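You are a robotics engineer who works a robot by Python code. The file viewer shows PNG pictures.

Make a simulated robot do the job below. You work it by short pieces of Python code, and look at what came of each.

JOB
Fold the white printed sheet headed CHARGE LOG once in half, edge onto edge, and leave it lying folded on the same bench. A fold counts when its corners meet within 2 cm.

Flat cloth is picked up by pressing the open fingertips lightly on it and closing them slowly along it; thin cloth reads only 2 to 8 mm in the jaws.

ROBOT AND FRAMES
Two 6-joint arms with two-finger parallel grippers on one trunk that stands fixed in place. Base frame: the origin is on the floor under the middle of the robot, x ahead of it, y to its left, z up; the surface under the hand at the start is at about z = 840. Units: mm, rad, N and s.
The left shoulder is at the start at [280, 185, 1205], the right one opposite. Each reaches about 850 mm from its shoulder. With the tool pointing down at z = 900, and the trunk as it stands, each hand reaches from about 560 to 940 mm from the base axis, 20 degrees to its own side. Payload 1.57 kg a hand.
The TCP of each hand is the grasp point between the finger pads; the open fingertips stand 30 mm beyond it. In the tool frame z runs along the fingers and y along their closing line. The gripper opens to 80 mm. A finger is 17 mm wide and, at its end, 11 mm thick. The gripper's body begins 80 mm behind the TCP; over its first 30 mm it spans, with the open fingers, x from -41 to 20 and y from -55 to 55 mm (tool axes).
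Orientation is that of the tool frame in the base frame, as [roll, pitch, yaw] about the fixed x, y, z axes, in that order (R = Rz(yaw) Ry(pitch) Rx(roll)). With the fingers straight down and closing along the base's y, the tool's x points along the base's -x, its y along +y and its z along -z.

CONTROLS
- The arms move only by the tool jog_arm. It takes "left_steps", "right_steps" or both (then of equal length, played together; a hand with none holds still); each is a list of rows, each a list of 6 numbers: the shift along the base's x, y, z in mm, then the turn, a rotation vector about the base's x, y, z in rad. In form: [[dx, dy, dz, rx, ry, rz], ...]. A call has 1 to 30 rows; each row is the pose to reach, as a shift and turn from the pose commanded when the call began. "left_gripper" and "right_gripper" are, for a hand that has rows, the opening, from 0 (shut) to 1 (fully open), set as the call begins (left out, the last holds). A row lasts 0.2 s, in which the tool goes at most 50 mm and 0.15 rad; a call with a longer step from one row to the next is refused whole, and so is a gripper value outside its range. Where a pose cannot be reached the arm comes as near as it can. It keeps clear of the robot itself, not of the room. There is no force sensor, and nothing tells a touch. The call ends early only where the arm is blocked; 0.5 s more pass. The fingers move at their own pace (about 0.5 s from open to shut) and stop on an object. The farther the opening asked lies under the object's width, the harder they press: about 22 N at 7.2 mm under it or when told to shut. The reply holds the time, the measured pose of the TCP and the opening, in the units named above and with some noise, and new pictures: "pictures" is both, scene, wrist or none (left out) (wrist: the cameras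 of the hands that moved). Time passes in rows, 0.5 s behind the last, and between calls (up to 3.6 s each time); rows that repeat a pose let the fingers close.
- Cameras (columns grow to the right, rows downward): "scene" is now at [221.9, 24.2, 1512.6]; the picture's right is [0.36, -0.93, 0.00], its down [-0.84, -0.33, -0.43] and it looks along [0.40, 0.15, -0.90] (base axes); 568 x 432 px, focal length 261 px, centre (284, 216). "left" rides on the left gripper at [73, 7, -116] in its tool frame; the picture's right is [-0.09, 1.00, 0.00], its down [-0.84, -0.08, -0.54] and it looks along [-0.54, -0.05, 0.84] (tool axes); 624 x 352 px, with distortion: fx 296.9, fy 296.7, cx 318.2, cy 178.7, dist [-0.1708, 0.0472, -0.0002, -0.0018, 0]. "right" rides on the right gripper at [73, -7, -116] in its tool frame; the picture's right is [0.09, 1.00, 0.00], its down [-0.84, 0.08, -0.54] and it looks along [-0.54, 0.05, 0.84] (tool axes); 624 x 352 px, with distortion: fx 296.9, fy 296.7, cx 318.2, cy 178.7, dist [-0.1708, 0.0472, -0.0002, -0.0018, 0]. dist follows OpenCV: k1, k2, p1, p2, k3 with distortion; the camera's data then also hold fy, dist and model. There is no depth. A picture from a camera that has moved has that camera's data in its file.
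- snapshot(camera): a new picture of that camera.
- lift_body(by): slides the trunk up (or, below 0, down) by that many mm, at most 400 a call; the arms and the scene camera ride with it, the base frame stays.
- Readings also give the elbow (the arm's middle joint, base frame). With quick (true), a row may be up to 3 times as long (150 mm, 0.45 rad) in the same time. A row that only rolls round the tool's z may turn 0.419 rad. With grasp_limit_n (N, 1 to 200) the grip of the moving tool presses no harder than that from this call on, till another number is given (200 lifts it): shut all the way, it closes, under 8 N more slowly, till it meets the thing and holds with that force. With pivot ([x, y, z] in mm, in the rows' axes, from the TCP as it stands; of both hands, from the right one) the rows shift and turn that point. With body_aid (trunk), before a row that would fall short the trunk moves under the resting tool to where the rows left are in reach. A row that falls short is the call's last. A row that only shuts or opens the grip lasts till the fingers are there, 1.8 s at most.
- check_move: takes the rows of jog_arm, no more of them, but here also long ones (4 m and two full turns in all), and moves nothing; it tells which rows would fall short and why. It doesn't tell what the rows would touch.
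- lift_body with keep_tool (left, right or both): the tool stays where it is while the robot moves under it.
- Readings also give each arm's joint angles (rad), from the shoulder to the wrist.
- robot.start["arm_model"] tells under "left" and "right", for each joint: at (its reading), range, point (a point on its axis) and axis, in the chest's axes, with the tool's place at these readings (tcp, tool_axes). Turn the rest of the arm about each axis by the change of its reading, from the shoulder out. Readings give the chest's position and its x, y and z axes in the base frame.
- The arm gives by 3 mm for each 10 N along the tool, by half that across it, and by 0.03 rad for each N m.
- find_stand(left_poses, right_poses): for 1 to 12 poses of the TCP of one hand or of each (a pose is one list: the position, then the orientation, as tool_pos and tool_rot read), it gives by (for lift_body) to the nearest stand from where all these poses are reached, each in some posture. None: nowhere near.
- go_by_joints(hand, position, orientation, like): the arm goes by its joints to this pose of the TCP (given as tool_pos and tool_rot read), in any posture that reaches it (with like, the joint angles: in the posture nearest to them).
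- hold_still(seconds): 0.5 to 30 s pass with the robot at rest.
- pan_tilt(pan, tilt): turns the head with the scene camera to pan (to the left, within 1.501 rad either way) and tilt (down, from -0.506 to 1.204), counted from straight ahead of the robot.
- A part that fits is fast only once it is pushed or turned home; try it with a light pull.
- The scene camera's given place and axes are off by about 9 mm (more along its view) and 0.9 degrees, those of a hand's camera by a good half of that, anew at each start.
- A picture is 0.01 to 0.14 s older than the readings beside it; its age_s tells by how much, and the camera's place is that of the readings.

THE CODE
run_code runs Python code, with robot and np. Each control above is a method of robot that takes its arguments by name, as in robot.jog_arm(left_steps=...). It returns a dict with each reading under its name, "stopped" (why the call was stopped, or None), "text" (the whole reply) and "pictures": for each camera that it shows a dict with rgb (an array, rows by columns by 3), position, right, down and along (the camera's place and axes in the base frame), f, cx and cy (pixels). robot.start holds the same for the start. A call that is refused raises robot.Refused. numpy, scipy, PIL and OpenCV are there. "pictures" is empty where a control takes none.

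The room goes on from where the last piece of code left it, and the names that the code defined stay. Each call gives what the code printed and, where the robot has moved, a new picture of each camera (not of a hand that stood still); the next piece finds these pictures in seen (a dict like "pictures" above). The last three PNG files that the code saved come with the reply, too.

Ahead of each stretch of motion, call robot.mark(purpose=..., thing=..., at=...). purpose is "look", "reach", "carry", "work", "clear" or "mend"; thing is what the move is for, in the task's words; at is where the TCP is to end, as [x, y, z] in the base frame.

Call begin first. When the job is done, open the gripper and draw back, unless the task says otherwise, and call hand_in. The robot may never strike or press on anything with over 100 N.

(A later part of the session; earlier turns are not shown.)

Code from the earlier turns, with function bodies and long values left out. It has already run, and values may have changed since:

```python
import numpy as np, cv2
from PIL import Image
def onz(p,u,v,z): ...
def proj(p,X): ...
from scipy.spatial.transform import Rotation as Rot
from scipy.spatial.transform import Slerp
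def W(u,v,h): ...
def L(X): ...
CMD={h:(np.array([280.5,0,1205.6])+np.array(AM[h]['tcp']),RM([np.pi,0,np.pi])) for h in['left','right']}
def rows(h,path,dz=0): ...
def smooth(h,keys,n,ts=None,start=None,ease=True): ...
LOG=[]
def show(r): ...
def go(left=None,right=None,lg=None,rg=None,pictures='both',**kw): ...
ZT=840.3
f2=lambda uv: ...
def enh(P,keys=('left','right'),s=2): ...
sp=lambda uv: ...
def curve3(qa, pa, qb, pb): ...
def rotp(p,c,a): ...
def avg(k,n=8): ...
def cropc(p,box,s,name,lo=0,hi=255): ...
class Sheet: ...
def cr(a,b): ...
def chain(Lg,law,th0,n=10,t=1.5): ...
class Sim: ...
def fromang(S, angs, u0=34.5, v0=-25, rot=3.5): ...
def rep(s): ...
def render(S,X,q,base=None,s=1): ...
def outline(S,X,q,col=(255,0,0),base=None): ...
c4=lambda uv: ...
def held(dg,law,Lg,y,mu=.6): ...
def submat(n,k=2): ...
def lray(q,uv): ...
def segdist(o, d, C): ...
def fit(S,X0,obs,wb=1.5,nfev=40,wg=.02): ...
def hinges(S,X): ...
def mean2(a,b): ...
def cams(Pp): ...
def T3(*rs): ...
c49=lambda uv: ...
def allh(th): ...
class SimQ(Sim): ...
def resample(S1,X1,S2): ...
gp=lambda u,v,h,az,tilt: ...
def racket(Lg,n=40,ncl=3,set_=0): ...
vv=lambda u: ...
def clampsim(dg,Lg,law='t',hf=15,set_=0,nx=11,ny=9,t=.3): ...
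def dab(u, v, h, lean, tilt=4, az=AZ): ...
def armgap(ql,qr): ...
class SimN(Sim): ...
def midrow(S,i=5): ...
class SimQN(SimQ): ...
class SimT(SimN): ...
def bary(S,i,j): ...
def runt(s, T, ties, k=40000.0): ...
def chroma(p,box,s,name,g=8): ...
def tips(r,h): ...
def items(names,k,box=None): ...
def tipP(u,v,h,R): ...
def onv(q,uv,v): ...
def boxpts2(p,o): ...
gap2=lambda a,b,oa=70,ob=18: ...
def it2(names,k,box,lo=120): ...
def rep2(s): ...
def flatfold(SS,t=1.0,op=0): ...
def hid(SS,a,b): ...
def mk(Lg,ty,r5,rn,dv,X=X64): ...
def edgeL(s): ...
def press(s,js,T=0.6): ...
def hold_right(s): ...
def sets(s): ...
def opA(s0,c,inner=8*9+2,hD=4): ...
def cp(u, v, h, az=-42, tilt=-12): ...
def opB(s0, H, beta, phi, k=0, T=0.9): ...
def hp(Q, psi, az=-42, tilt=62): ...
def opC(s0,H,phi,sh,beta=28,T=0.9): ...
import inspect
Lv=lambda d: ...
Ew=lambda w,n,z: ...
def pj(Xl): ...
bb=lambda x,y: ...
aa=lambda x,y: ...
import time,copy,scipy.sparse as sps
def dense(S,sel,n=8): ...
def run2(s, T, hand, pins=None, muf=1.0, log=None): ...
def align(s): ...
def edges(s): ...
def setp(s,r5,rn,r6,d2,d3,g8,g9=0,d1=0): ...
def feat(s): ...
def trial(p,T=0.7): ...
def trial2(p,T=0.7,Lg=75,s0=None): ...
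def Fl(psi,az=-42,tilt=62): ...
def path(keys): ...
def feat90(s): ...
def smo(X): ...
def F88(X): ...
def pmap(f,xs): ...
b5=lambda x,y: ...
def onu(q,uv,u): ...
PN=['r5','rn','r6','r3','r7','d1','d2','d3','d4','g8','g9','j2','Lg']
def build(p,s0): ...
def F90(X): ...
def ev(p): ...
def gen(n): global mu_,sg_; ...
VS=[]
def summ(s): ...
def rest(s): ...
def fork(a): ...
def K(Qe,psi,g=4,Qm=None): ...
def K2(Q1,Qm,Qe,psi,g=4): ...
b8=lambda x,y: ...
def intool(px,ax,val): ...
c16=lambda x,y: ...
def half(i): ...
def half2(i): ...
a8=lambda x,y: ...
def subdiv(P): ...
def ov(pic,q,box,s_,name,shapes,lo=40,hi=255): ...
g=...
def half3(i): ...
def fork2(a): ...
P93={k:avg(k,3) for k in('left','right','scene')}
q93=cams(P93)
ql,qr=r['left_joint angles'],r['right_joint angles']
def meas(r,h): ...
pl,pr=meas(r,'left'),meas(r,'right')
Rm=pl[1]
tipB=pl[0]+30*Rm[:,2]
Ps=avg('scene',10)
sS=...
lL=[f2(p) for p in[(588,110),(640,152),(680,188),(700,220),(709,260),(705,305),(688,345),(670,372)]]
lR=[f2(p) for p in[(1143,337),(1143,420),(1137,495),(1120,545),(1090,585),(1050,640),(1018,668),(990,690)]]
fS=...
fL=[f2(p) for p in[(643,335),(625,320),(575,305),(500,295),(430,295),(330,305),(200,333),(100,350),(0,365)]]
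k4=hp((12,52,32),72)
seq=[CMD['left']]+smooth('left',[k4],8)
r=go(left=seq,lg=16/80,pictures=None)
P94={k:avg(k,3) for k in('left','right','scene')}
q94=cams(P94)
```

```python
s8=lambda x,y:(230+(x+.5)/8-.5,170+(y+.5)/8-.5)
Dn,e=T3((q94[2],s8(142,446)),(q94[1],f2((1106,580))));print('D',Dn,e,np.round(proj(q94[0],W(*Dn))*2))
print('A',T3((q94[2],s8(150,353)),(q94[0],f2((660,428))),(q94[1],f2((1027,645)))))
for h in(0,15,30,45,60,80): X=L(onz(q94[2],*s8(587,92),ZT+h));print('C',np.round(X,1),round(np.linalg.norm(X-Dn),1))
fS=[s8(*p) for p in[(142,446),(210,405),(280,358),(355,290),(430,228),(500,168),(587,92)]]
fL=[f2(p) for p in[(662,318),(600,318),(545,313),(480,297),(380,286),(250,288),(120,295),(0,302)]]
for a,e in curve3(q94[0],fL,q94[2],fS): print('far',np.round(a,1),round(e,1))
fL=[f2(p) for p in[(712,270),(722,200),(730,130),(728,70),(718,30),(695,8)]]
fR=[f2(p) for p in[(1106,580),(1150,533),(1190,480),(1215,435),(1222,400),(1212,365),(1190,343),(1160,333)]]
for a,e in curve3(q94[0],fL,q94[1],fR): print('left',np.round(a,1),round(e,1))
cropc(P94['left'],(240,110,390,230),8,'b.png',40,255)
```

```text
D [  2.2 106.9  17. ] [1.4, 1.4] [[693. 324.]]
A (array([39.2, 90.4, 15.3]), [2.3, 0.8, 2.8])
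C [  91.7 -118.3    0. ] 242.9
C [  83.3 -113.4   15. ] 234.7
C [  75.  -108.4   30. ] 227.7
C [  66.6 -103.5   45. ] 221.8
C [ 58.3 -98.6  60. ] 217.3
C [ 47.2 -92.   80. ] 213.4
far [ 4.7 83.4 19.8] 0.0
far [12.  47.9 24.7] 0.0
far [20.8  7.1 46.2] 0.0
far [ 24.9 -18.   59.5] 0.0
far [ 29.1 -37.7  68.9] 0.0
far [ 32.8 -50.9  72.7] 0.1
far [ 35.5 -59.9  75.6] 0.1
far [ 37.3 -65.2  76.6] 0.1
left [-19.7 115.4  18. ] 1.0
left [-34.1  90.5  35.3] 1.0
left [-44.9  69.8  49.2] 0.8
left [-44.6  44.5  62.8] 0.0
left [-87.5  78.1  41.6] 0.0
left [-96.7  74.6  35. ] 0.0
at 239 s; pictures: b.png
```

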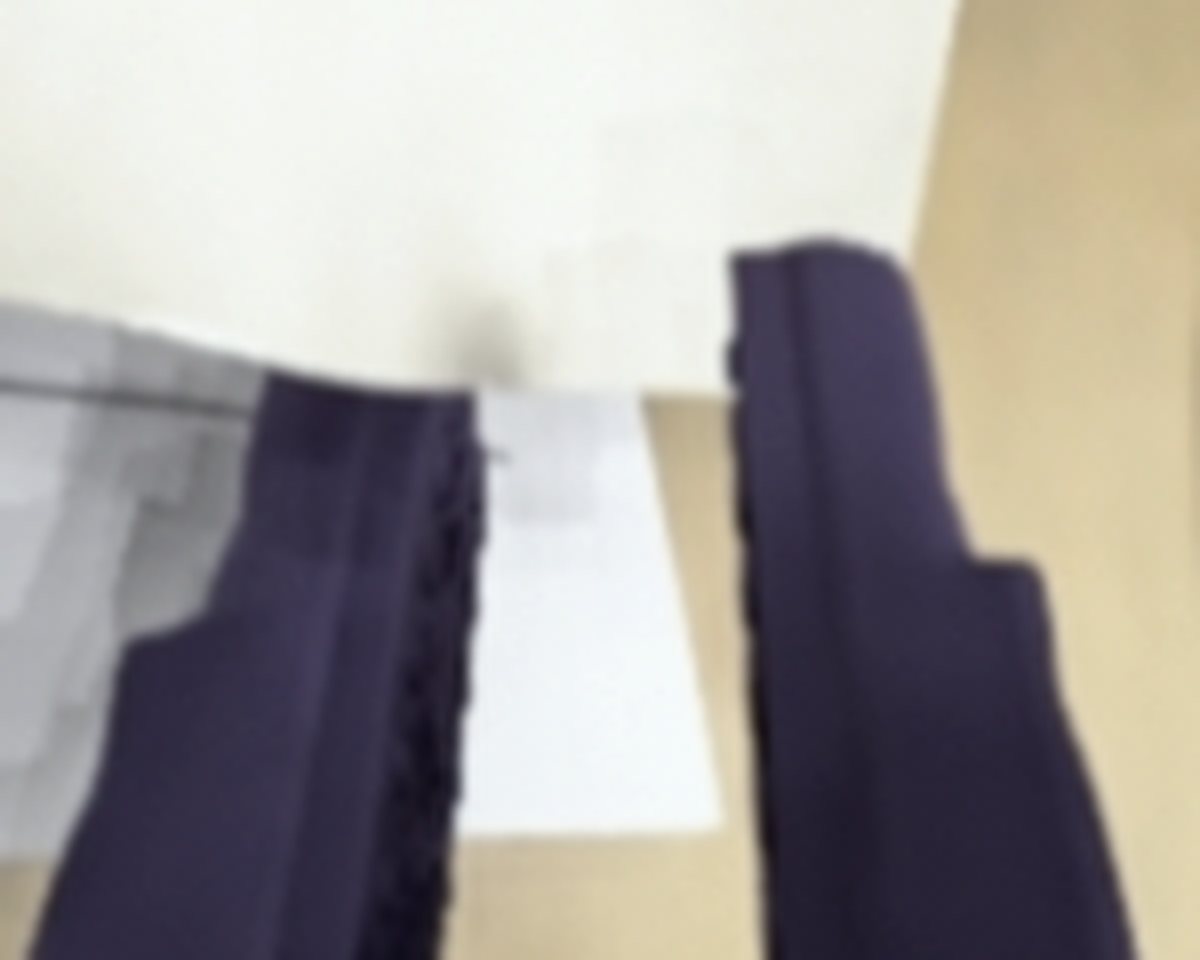

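```python
k5=[hp((34,42,40),72),hp((72,24,56),72)]
seq=smooth('left',k5,9)
print('gap',min(gap2(p,CMD['right'],20,52) for p in seq))
robot.mark(purpose='clear',thing="the sheet's left corner",at=[float(x) for x in k5[-1][0]])
r=go(left=seq,lg=24/80,pictures=None)
P95={k:avg(k,3) for k in('left','right','scene')};q95=cams(P95)
enh(P95);cropc(P95['scene'],(230,170,350,260),8,'c.png',40,255)
```

```text
gap 52.44018346415476
t 241.2 stopped None chest [279.8, -0.8, 1272.8]
left tip [71.37 24.45 56.41] err [-0.63  0.3   0.22] rot err mrad [ 5.86  4.35 -3.39] open 23.9 q [0.061, 1.602, 0.0, 0.906, -0.04, 1.721, 1.232]
right tip [-91.25 -88.81   1.36] err [ 0.29 -0.13  0.  ] rot err mrad [ 0.99 -1.    1.85] open 52.1 q [-0.668, 1.134, 0.0, 1.932, -0.031, 0.232, -0.054]
at 241 s; pictures: scene, left, left.png, right.png, c.png
```

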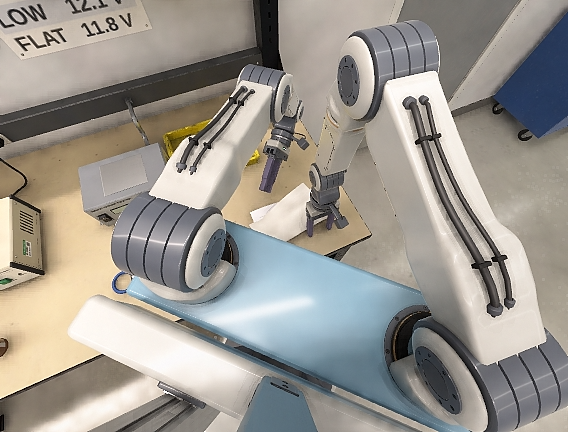

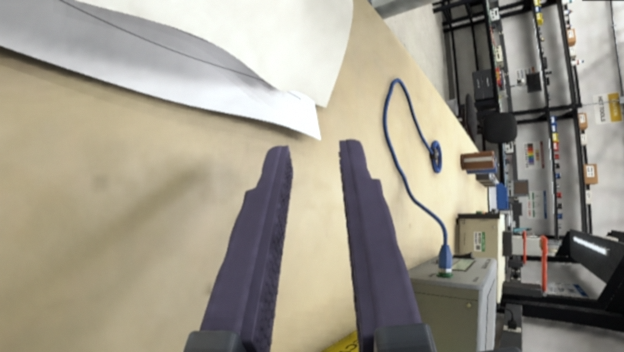

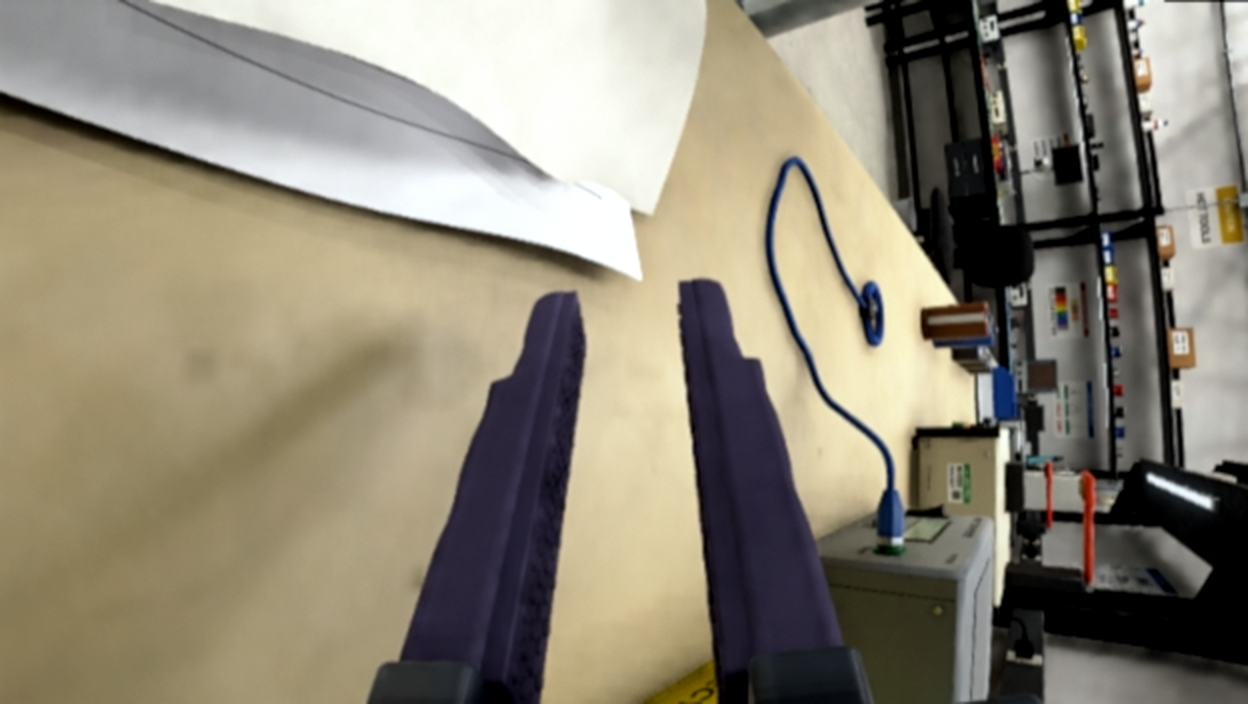

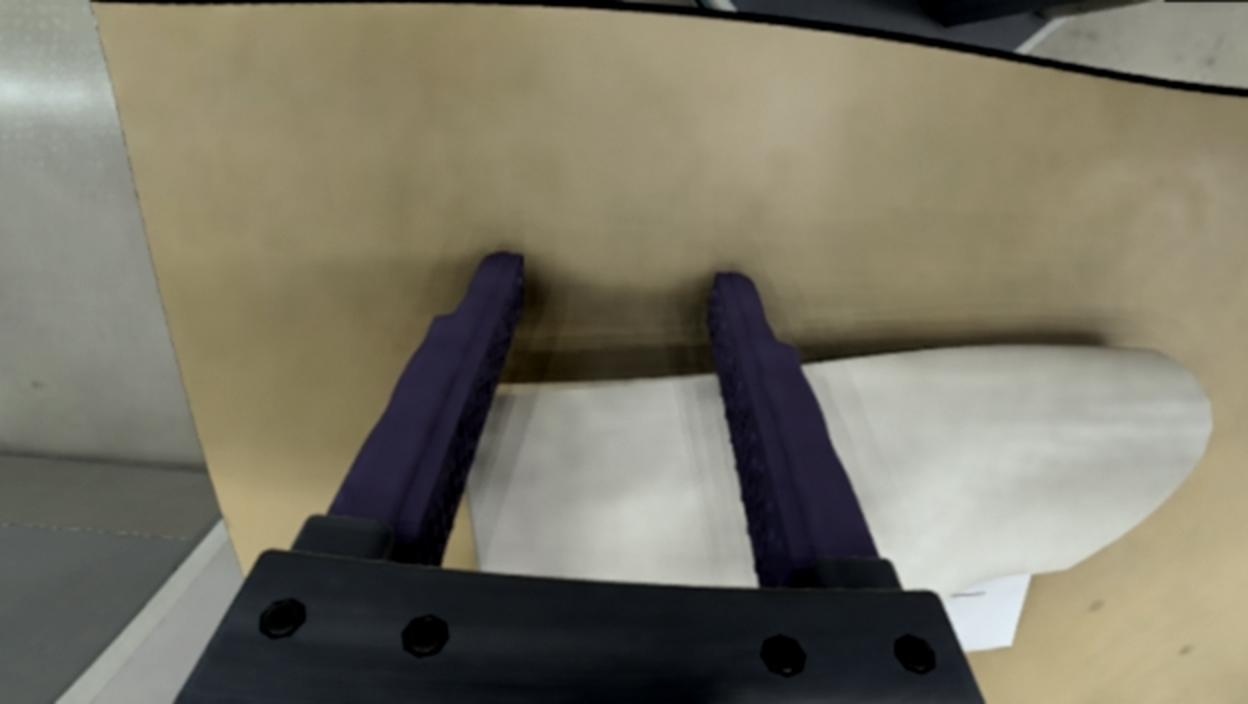

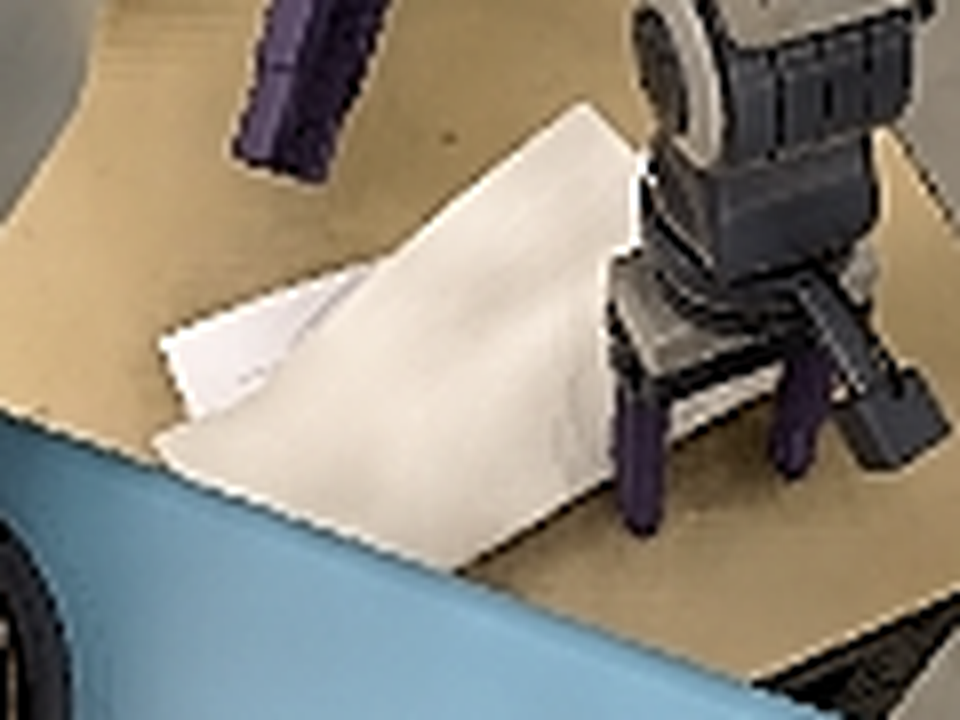

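```python
P95={k:avg(k,8) for k in('left','right','scene')};q95=cams(P95)
cropc(P95['left'],(180,0,380,160),6,'a.png',60,255);cropc(P95['right'],(380,150,624,352),5,'b.png',40,240);cropc(P95['scene'],(240,170,340,255),10,'c.png',80,255)
print('D',T3((q95[2],s8(150,440)),(q95[1],f2((1068,570))),(q95[0],f2((651,214)))))
print('A',T3((q95[2],s8(160,342)),(q95[1],f2((1011,646))),(q95[0],f2((641,280)))))
print(L(q95[0]['position']))
```

```text
D (array([  7.8, 102. ,   5.8]), [1.7, 2.3, 1.2])
A (array([42.2, 85.1, 14.1]), [2.0, 2.6, 1.2])
[103.21 -93.41 146.28]
at 241 s; pictures: a.png, b.png, c.png
```

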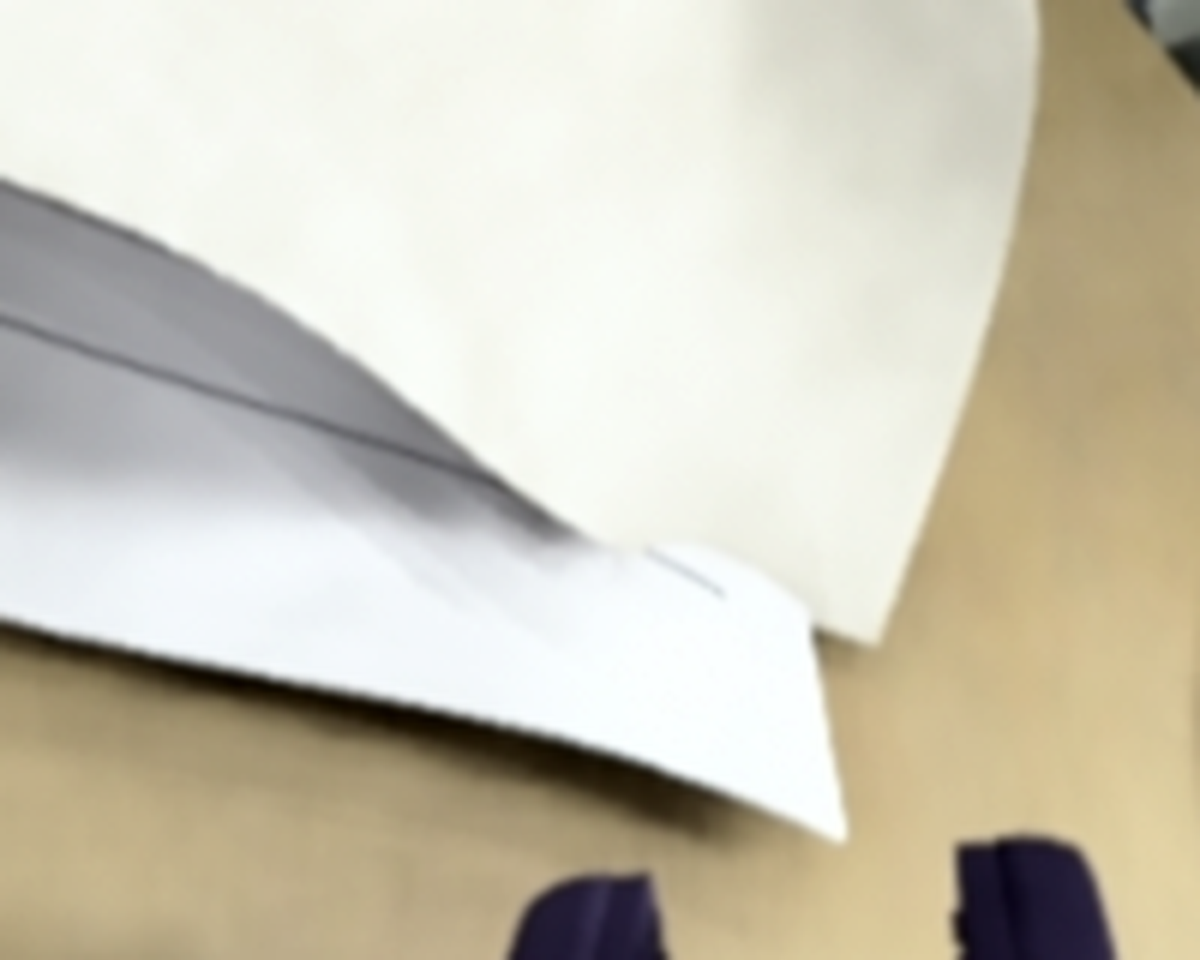

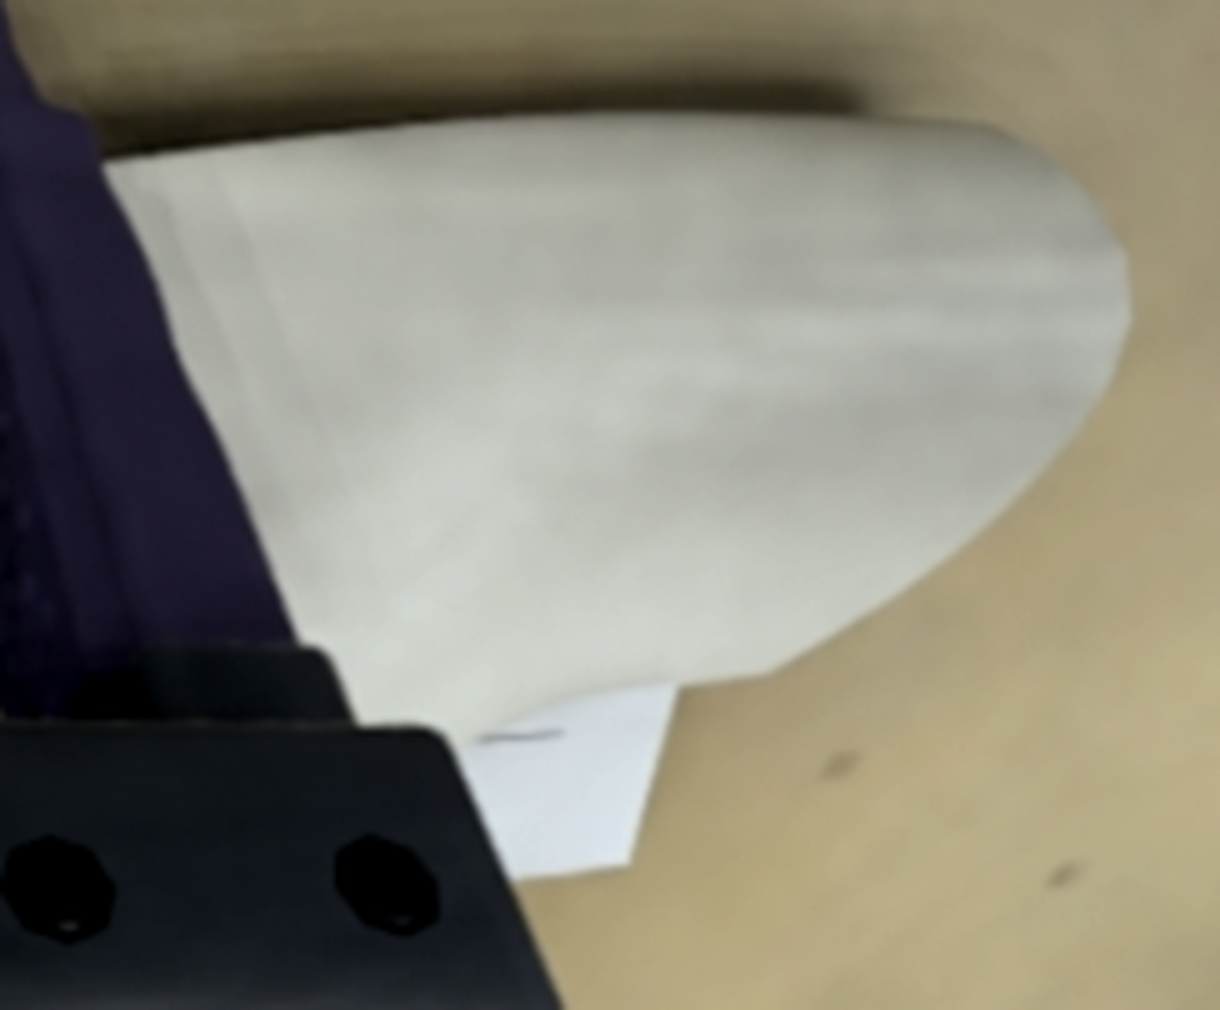

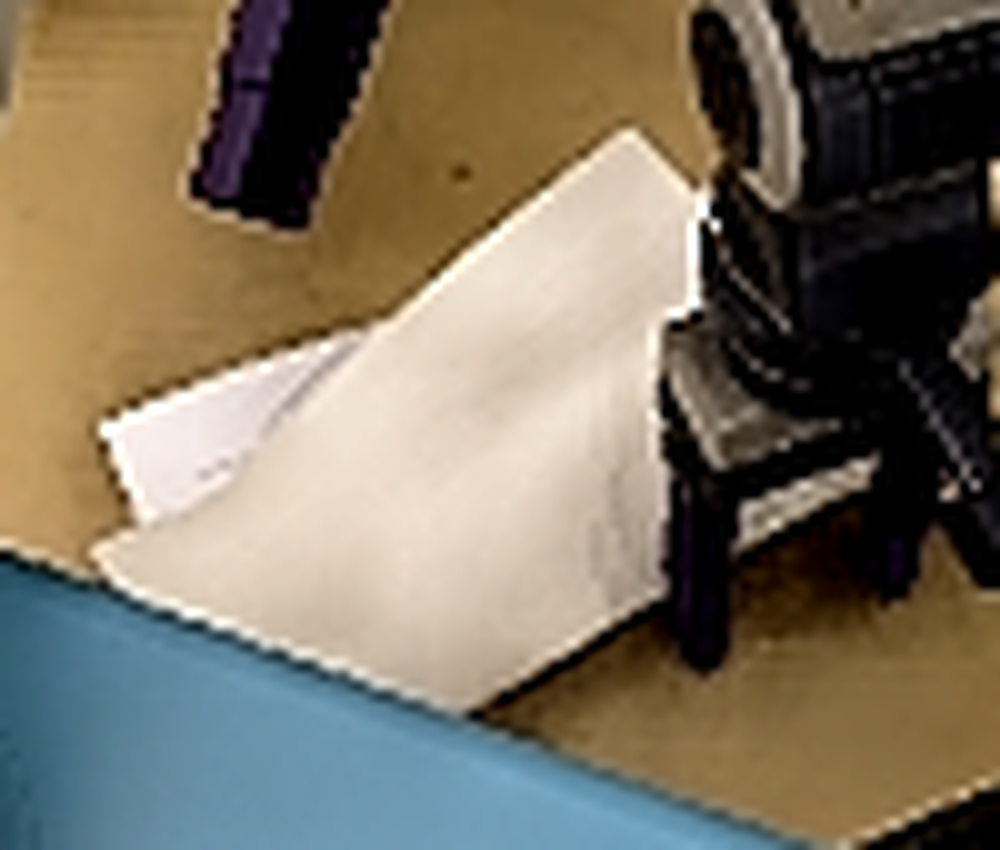

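```python
a6=lambda x,y:(180+(x+.5)/6-.5,(y+.5)/6-.5);b5r=lambda x,y:(380+(x+.5)/5-.5,150+(y+.5)/5-.5);c10=lambda x,y:(240+(x+.5)/10-.5,170+(y+.5)/10-.5)
fS=[c10(*p) for p in[(88,550),(140,527),(200,502),(245,465),(285,418),(350,355),(420,295),(520,210),(630,127)]]
fL=[a6(*p) for p in[(878,645),(812,625),(620,555),(520,495),(420,410),(320,335),(200,262),(100,215),(0,178)]]+[f2((250,28)),f2((155,0))]
for a,e in curve3(q95[0],fL,q95[2],fS): print('far',np.round(a,1),round(e,1))
lR=[b5r(*p) for p in[(770,673),(860,615),(960,545),(1050,468),(1110,385),(1132,320),(1126,255),(1085,190),(1040,150),(990,127)]]
lS=[c10(*p) for p in[(88,550),(100,572),(115,586)]]
lL=[a6(*p) for p in[(878,645),(920,540),(970,400),(1010,250),(1035,120),(1040,50),(1035,0)]]
for a,e in curve3(q95[0],lL,q95[1],lR): print('left',np.round(a,1),round(e,1))
for v in(85,92,100): print(v,[onv(q95[1],p,v).tolist() for p in lR[1::2]])
bS=[c10(*p) for p in[(100,428),(180,395),(270,360),(380,322)]]
bL=[f2(p) for p in[(641,280),(560,252),(450,227),(330,199),(200,160),(100,127),(0,93)]]
for p in bL: print('bot',[np.round(L(onz(q95[0],*p,ZT+h))).tolist() for h in(0,7,14)])
print('fold',[[np.round(L(onz(q95[1],*f2(p),ZT+h))).tolist() for h in(10,20)] for p in[(500,384),(620,380),(715,375),(850,358),(1000,345),(1100,346)]])
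```

```text
far [  6.6 103.4   6.3] 0.0
far [ 8.3 89.5  4.9] 0.1
far [15.8 46.3  9.6] 0.0
far [26.1 14.4 26.9] 0.0
far [30.9 -8.  38.6] 0.0
far [ 34.2 -23.6  45.9] 0.1
far [ 37.5 -37.6  51.6] 0.1
far [ 40.  -46.9  54.8] 0.1
far [ 42.1 -53.8  56.2] 0.2
far [ 47.4 -72.   58.2] 0.2
far [ 50.8 -83.7  59.6] 0.1
left [  5.  106.5   4. ] 0.0
left [-10.1 106.8  10.6] 0.0
left [-30.2 106.2  19. ] 0.0
left [-54.2 107.1  24.6] 0.2
left [-64.7  94.   35.2] 1.2
left [-64.9  81.7  43.1] 1.2
left [-68.2  76.7  45.9] 0.6
85 [[-21.2, 85.0, 25.7], [-55.8, 85.0, 38.6], [-76.9, 85.0, 38.4], [-87.9, 85.0, 25.9], [-89.5, 85.0, 10.1]]
92 [[-16.5, 92.0, 20.4], [-52.5, 92.0, 33.8], [-74.4, 92.0, 33.5], [-85.9, 92.0, 20.6], [-87.5, 92.0, 4.2]]
100 [[-11.2, 100.0, 14.3], [-48.7, 100.0, 28.3], [-71.6, 100.0, 28.0], [-83.6, 100.0, 14.5], [-85.2, 100.0, -2.6]]
bot [[34.0, 106.0, 0.0], [38.0, 96.0, 7.0], [41.0, 87.0, 14.0]]
bot [[36.0, 55.0, 0.0], [40.0, 48.0, 7.0], [43.0, 41.0, 14.0]]
bot [[42.0, 7.0, 0.0], [45.0, 3.0, 7.0], [48.0, -2.0, 14.0]]
bot [[46.0, -31.0, 0.0], [49.0, -34.0, 7.0], [51.0, -37.0, 14.0]]
bot [[47.0, -62.0, 0.0], [50.0, -64.0, 7.0], [52.0, -65.0, 14.0]]
bot [[47.0, -81.0, 0.0], [50.0, -82.0, 7.0], [52.0, -82.0, 14.0]]
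bot [[47.0, -95.0, 0.0], [50.0, -95.0, 7.0], [52.0, -95.0, 14.0]]
fold [[[-61.0, -123.0, 10.0], [-66.0, -121.0, 20.0]], [[-65.0, -89.0, 10.0], [-70.0, -89.0, 20.0]], [[-69.0, -62.0, 10.0], [-74.0, -64.0, 20.0]], [[-78.0, -23.0, 10.0], [-82.0, -28.0, 20.0]], [[-86.0, 25.0, 10.0], [-90.0, 17.0, 20.0]], [[-89.0, 62.0, 10.0], [-92.0, 52.0, 20.0]]]
at 241 s; pictures: none, as the robot has not moved
```

```python
PAR={'a':dict(r5=130,rn=45,r6=45,r3=20,r7=15,d1=0,d2=10,d3=-20,d4=0,g8=-10,g9=0,j2=0,Lg=82),
     'b':dict(r5=115,rn=50,r6=55,r3=20,r7=25,d1=0,d2=-15,d3=-10,d4=0,g8=10,g9=0,j2=-10,Lg=85),
     'c':dict(r5=130,rn=45,r6=45,r3=20,r7=30,d1=0,d2=30,d3=-30,d4=10,g8=0,g9=0,j2=-20,Lg=85)}
def skew(a):
    k,mup=a;s=build([PAR[k][n] for n in PN],VS[0]);s.mup=mup;s.run(.5)
    X=s.X.reshape(11,9,3);d=X[0,0,:2]-X[0,8,:2];an=np.radians(92)-np.arctan2(d[1],d[0]);c,n=np.cos(an),np.sin(an);o=X[0,0,:2].copy()
    s.X[:,:2]=(s.X[:,:2]-o)@np.array([[c,-n],[n,c]]).T+[42,85];s.V*=0;f0=summ(s)
    ib=np.array([3,4,5,6,7,8]);it=np.array([90,91,92]);xb=s.X[ib].copy();x0=s.X[it].copy();x1=np.array([[6,104,3],[9.5,77.5,4],[15,51,7.]])
    def p(t):
        t=min(1,t*1.2);return np.r_[ib,it],np.vstack([xb,x0+(x1-x0)*t+[0,0,25*np.sin(np.pi*t)]])
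    s.run(.8,pins=p);X1=s.X.copy();s1=copy.deepcopy(s);s.run(.8);return f0,X1,s.X.copy(),s1.th0,s1.prev,summ(s)
jobs=[(k,m) for k in PAR for m in(.5,1.2)];O=pmap(skew,jobs);SK={}
for j,o in zip(jobs,O):
    print(j,'free',o[0],'| released',o[5]);X=np.round(o[1].reshape(11,9,3)).astype(int)
    print('  held far',X[-1,2:].tolist());print('  left',X[3:,0].tolist());print('  fold',X[5,::2].tolist())
    SK[j]=o
```

```text
('a', 0.5) free DA [-1  2  4]=4 CB 2 top 29 | released DA [0 1 4]=3 CB 2 top 29
  held far [[15, 51, 7], [20, 25, 2], [27, -1, 3], [33, -27, 3], [38, -54, 2], [44, -80, 1], [50, -106, 1]]
  left [[-44, 82, 3], [-72, 81, 0], [-100, 80, 0], [-98, 82, 28], [-72, 88, 34], [-46, 94, 25], [-20, 100, 13], [6, 104, 3]]
  fold [[-100, 80, 0], [-97, 26, 5], [-93, -28, 11], [-87, -81, 18], [-81, -134, 25]]
('a', 1.2) free DA [0 2 4]=4 CB 3 top 29 | released DA [1 0 4]=4 CB 1 top 28
  held far [[15, 51, 7], [20, 25, 2], [27, -1, 2], [33, -27, 3], [38, -54, 2], [44, -80, 1], [50, -106, 1]]
  left [[-44, 82, 3], [-72, 81, 0], [-100, 80, 0], [-98, 82, 28], [-72, 88, 34], [-46, 94, 25], [-20, 100, 13], [6, 104, 3]]
  fold [[-100, 80, 0], [-97, 26, 5], [-93, -28, 11], [-87, -81, 18], [-80, -134, 25]]
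('b', 0.5) free DA [-2  2 16]=15 CB 4 top 32 | released DA [-1  1 15]=15 CB 3 top 32
  held far [[15, 51, 7], [21, 25, 6], [27, -1, 6], [32, -28, 5], [37, -54, 4], [42, -81, 2], [48, -107, 1]]
  left [[-43, 82, 3], [-70, 81, 0], [-98, 80, 3], [-97, 83, 30], [-70, 89, 37], [-45, 94, 27], [-20, 100, 15], [6, 104, 3]]
  fold [[-98, 80, 3], [-95, 27, 8], [-91, -27, 13], [-87, -81, 19], [-80, -134, 26]]
('b', 1.2) free DA [-1  1 15]=15 CB 3 top 32 | released DA [-1  2 15]=15 CB 6 top 32
  held far [[15, 51, 7], [21, 25, 6], [27, -1, 6], [32, -28, 5], [37, -54, 3], [42, -81, 2], [48, -107, 1]]
  left [[-43, 82, 3], [-70, 81, 0], [-98, 80, 3], [-97, 83, 30], [-70, 89, 37], [-45, 94, 27], [-20, 100, 15], [6, 104, 3]]
  fold [[-98, 80, 3], [-95, 27, 8], [-91, -27, 13], [-87, -81, 19], [-80, -134, 26]]
('c', 0.5) free DA [-4  3  5]=6 CB 3 top 31 | released DA [-3  1  4]=4 CB 2 top 30
  held far [[15, 51, 7], [20, 25, 2], [27, -1, 6], [33, -27, 5], [38, -53, 3], [43, -80, 2], [48, -106, 1]]
  left [[-43, 82, 3], [-71, 81, 0], [-99, 80, 0], [-96, 83, 28], [-71, 89, 36], [-44, 95, 29], [-20, 100, 15], [6, 104, 3]]
  fold [[-99, 80, 0], [-96, 27, 5], [-92, -27, 12], [-87, -80, 19], [-80, -134, 26]]
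('c', 1.2) free DA [-4  2  5]=6 CB 3 top 30 | released DA [-3  2  5]=6 CB 3 top 30
  held far [[15, 51, 7], [20, 25, 2], [27, -1, 6], [33, -27, 5], [38, -53, 3], [43, -80, 2], [48, -106, 1]]
  left [[-43, 82, 3], [-71, 81, 0], [-99, 80, 0], [-96, 83, 28], [-71, 89, 36], [-44, 95, 29], [-20, 100, 15], [6, 104, 3]]
  fold [[-99, 80, 0], [-96, 27, 5], [-92, -27, 12], [-87, -80, 19], [-80, -134, 26]]
at 241 s; pictures: none, as the robot has not moved
```

```python
def restore(j):
    k,mup=j;s=build([PAR[k][n] for n in PN],VS[0]);s.mup=mup;o=SK[j];s.X=o[1].copy();s.V*=0;s.th0=o[3].copy();s.prev=o[4].copy();return s
def skew2(j):
    s=restore(j);ib=np.array([3,4,5,6,7,8]);it=np.array([90,91,92,94,96,98]);xb=s.X[ib].copy();x0=s.X[it].copy()
    x1=np.array([[6,104,3],[9.5,77.5,4],[15,51,7.],[28,6,33],[40,-44,53],[54,-96,60]])
    def p(t):
        t=min(1,t*1.3);return np.r_[ib,it],np.vstack([xb,x0+(x1-x0)*t])
    th0=s.th0.copy();s.run(.6,pins=p);X1=s.X.copy();s1=copy.deepcopy(s)
    n=(np.r_[ib,it[:3]],np.vstack([xb,x1[:3]]));s.run(.7,pins=lambda a:n);c1=np.round(s.X[98]);s.run(.7)
    return X1,s1.th0,s1.prev,c1,summ(s),np.degrees(np.abs(s1.th0-th0).max())
jobs=[(k,1.2) for k in PAR];O=pmap(skew2,jobs);SK2={}
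for j,o in zip(jobs,O):
    X=np.round(o[0].reshape(11,9,3)).astype(int);SK2[j]=o
    print(j,'C with nose held',o[3],'| released',o[4],'yielded',round(o[5]));print('  left',X[3:,0].tolist());print('  fold',X[5,::2].tolist());print('  right',X[3:,-1].tolist())
```

```text
('a', 1.2) C with nose held [  50. -106.    1.] | released DA [1 0 4]=3 CB 1 top 28 yielded 0
  left [[-43, 83, 3], [-71, 83, 0], [-99, 82, 0], [-101, 85, 28], [-74, 91, 28], [-47, 96, 20], [-21, 100, 11], [6, 104, 3]]
  fold [[-99, 82, 0], [-97, 28, 5], [-93, -26, 12], [-86, -79, 22], [-78, -132, 33]]
  right [[-34, -133, 3], [-61, -133, 11], [-78, -132, 33], [-54, -125, 45], [-27, -118, 49], [1, -111, 50], [28, -104, 54], [54, -96, 60]]
('b', 1.2) C with nose held [  48. -107.    1.] | released DA [-2  3 15]=15 CB 6 top 32 yielded 0
  left [[-42, 83, 3], [-70, 83, 0], [-99, 82, 0], [-100, 86, 28], [-73, 92, 29], [-48, 96, 18], [-21, 100, 10], [6, 104, 3]]
  fold [[-99, 82, 0], [-96, 29, 7], [-92, -25, 14], [-86, -78, 24], [-78, -131, 35]]
  right [[-34, -133, 4], [-61, -133, 13], [-78, -131, 35], [-54, -124, 48], [-27, -118, 52], [0, -111, 52], [27, -104, 55], [54, -96, 60]]
('c', 1.2) C with nose held [  48. -106.    1.] | released DA [-3  2  5]=6 CB 3 top 30 yielded 0
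  left [[-43, 84, 3], [-71, 83, 0], [-99, 83, 0], [-99, 86, 28], [-73, 93, 30], [-46, 96, 24], [-20, 100, 14], [6, 104, 3]]
  fold [[-99, 83, 0], [-97, 29, 6], [-92, -25, 14], [-86, -78, 24], [-78, -131, 36]]
  right [[-34, -133, 5], [-61, -133, 14], [-78, -131, 36], [-54, -124, 48], [-27, -118, 53], [0, -111, 52], [27, -104, 54], [54, -96, 60]]
at 241 s; pictures: none, as the robot has not moved
```

```python
print('bottom left edge meets top',T3((q95[0],a6(808,608)),(q95[1],b5r(680,688)),(q95[2],c10(140,525))))
print('A',T3((q95[0],a6(848,842)),(q95[1],b5r(630,864))))
print('D',T3((q95[0],a6(878,647)),(q95[1],b5r(770,674))))
print('line end',T3((q95[0],a6(724,596)),(q95[1],b5r(563,733))),'line start',T3((q95[0],a6(645,549)),(q95[1],b5r(478,741))))
from scipy.ndimage import gaussian_filter
import matplotlib
def shade(p,box,s_,name,lo,hi):
    g=gaussian_filter(p['rgb'].astype(float).mean(2),.8)[box[1]:box[3],box[0]:box[2]];g=np.clip((g-lo)/(hi-lo),0,1)
    Image.fromarray((g*255).astype(np.uint8)).resize((g.shape[1]*s_,g.shape[0]*s_),Image.BICUBIC).save(name)
Ps=avg('scene',16);shade(Ps,(240,170,340,255),10,'c.png',190,250)
g=P95['right']['rgb'].astype(float).mean(2);print(np.percentile(g[190:280,420:560],[5,50,95]));shade(P95['right'],(220,150,624,352),3,'b.png',150,225)
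cropc(P95['left'],(0,0,200,110),6,'a.png',60,255)
```

```text
bottom left edge meets top (array([ 9.1, 84.2,  7. ]), [1.4, 2.5, 1.8])
A (array([42.2, 82.8, 15.9]), [1.3, 1.3])
D (array([ 8.2, 99.7,  7.3]), [1.3, 1.3])
line end (array([15.9, 60.9, 11.5]), [1.4, 1.4]) line start (array([16. , 45.2, 12.6]), [1.4, 1.4])
Traceback (most recent call last):
  File "code242", line 6, in <module>
    import matplotlib
ModuleNotFoundError: No module named 'matplotlib'
at 241 s; pictures: none, as the robot has not moved
```

```python
def shade(p,box,s_,name,lo,hi):
    g=gaussian_filter(p['rgb'].astype(float).mean(2),.8)[box[1]:box[3],box[0]:box[2]];g=np.clip((g-lo)/(hi-lo),0,1)
    Image.fromarray((g*255).astype(np.uint8)).resize((g.shape[1]*s_,g.shape[0]*s_),Image.BICUBIC).save(name)
Ps=avg('scene',16);shade(Ps,(240,170,340,255),10,'c.png',190,250)
g=P95['right']['rgb'].astype(float).mean(2);print(np.percentile(g[190:280,420:560],[5,50,95]));shade(P95['right'],(220,150,624,352),3,'b.png',150,225)
cropc(P95['left'],(0,0,200,110),6,'a.png',60,255)
```

```text
[158.33 182.   200.33]
at 241 s; pictures: c.png, b.png, a.png
```

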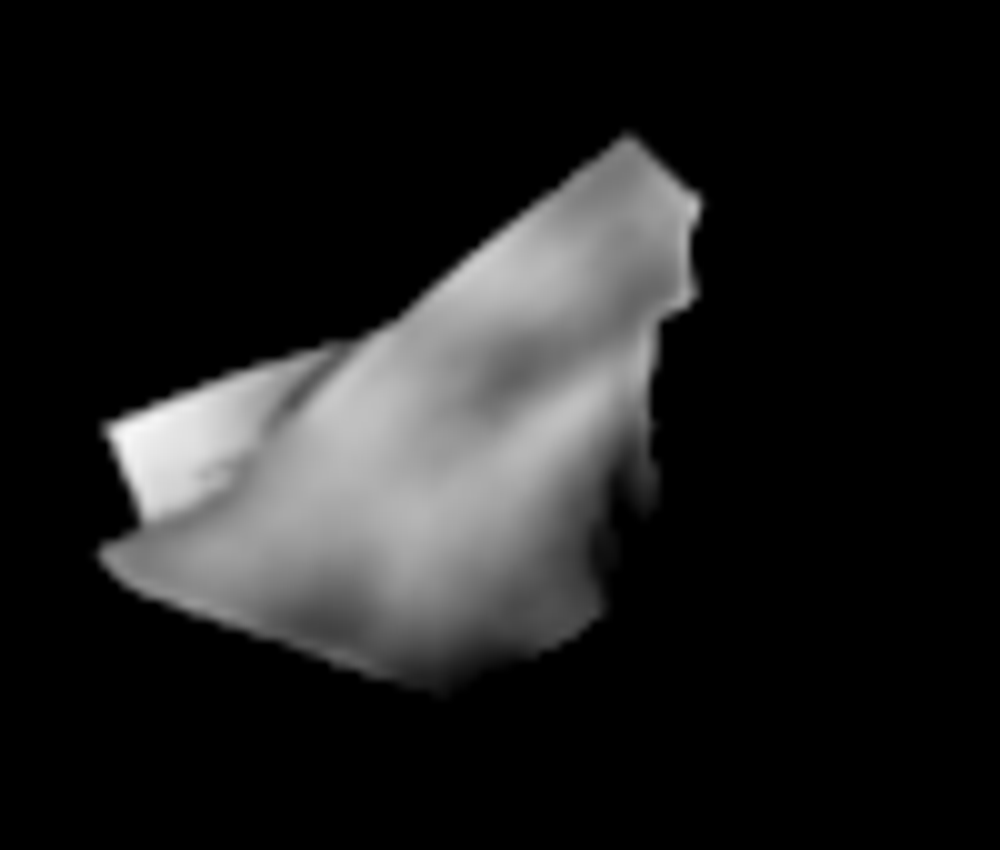

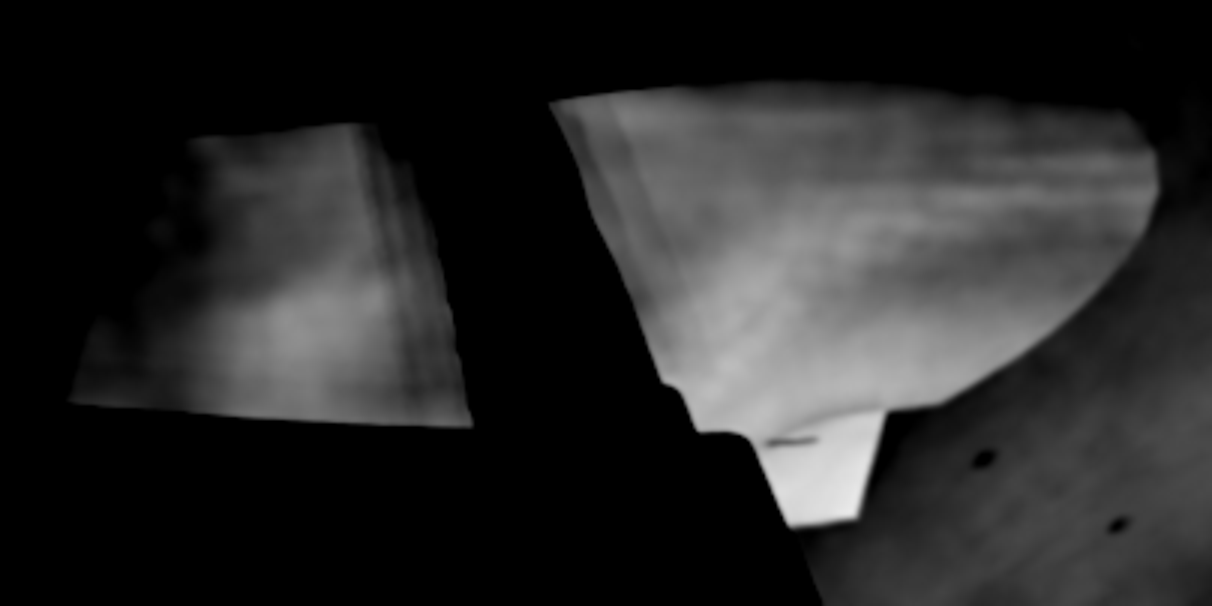

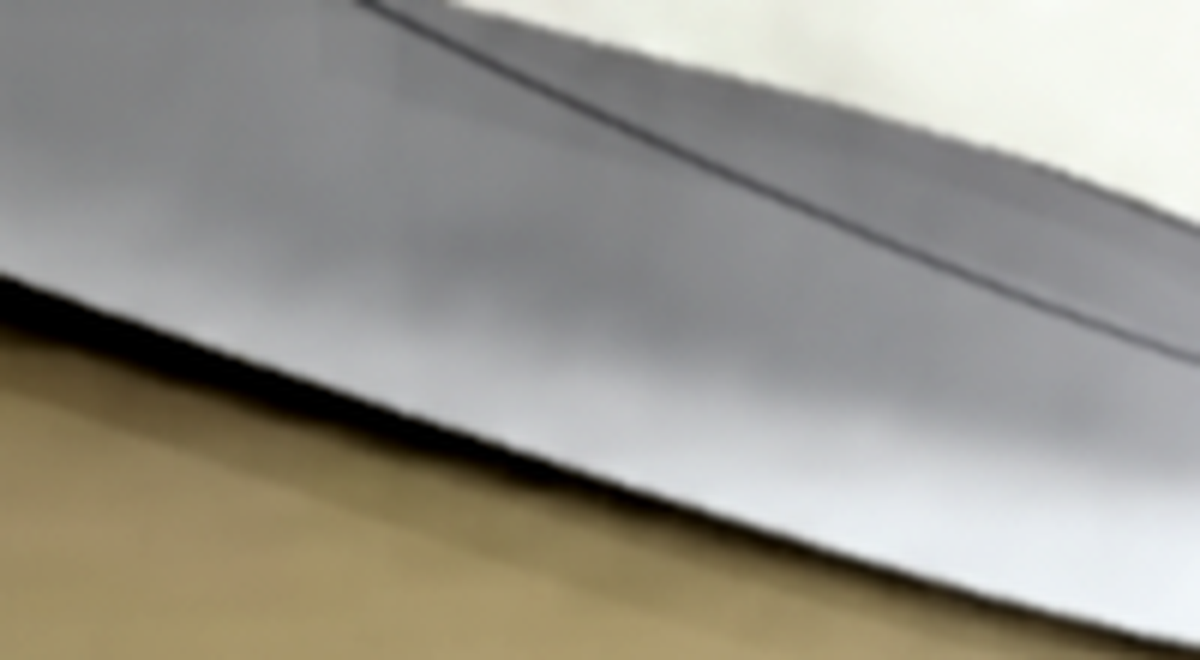

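```python
pin=gp(38.5,52,0.3,0,30);up=gp(48,50,30,0,30)
mid=(W(68,36,62)-30*Slerp([0,1],Rot.from_matrix([CMD['left'][1],up[1]]))(.55).as_matrix()[:,2],Slerp([0,1],Rot.from_matrix([CMD['left'][1],up[1]]))(.55).as_matrix())
seq=smooth('left',[mid,up],15)
print(np.degrees(Rot.from_matrix(up[1]@CMD['left'][1].T).magnitude()))
print('gap',min(gap2(p,CMD['right'],24,52) for p in seq+[pin]))
print(robot.check_move(left_steps=rows('left',seq+[pin]))['text'][:400])
for p in seq[::2]:
    B=np.array([L(x) for x in boxpts2(p,24)]);print(np.round(L(p[0]+30*p[1][:,2])),round(B[:,2].min()),'near C',round(np.linalg.norm(B-[55,-95,60],axis=1).min()))
```

```text
58.534404019475424
gap 69.49351603209723
every row is in reach
[73. 25. 58.] 36 near C 81
[73. 28. 61.] 41 near C 86
[73. 32. 63.] 45 near C 91
[69. 35. 63.] 47 near C 96
[64. 38. 59.] 46 near C 100
[56. 42. 50.] 40 near C 105
[48. 47. 39.] 32 near C 111
[42. 50. 30.] 25 near C 116
at 241 s; pictures: scene
```

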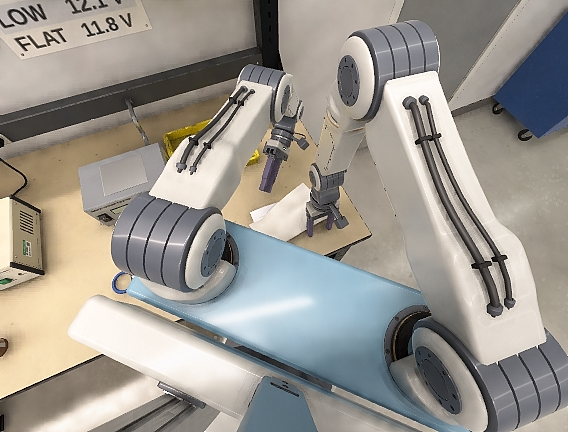

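```python
robot.mark(purpose='mend',thing="the sheet's bottom layer",at=[float(x) for x in pin[0]])
r=go(left=smooth('left',[mid,up],12),pictures=None)
P96={k:avg(k,4) for k in('left','right','scene')};q96=cams(P96)
enh(P96,keys=('left',));cropc(P96['scene'],(240,170,340,255),10,'c.png',80,255);print(L(q96[0]['position']))
```

```text
t 244.1 stopped None chest [279.8, -0.7, 1272.8]
left tip [42.97 49.58 28.94] err [ 1.   -0.76 -1.08] rot err mrad [10.9   1.42 -3.24] open 23.9 q [0.302, 1.143, 0.0, 1.913, 0.377, 0.602, 0.084]
right tip [-91.4  -88.82   1.36] err [ 0.15 -0.14  0.  ] rot err mrad [ 0.99 -1.    1.85] open 52.1 q [-0.668, 1.134, 0.0, 1.932, -0.03, 0.232, -0.054]
[ 44.85  58.21 181.46]
at 244 s; pictures: scene, left, left.png, c.png
```

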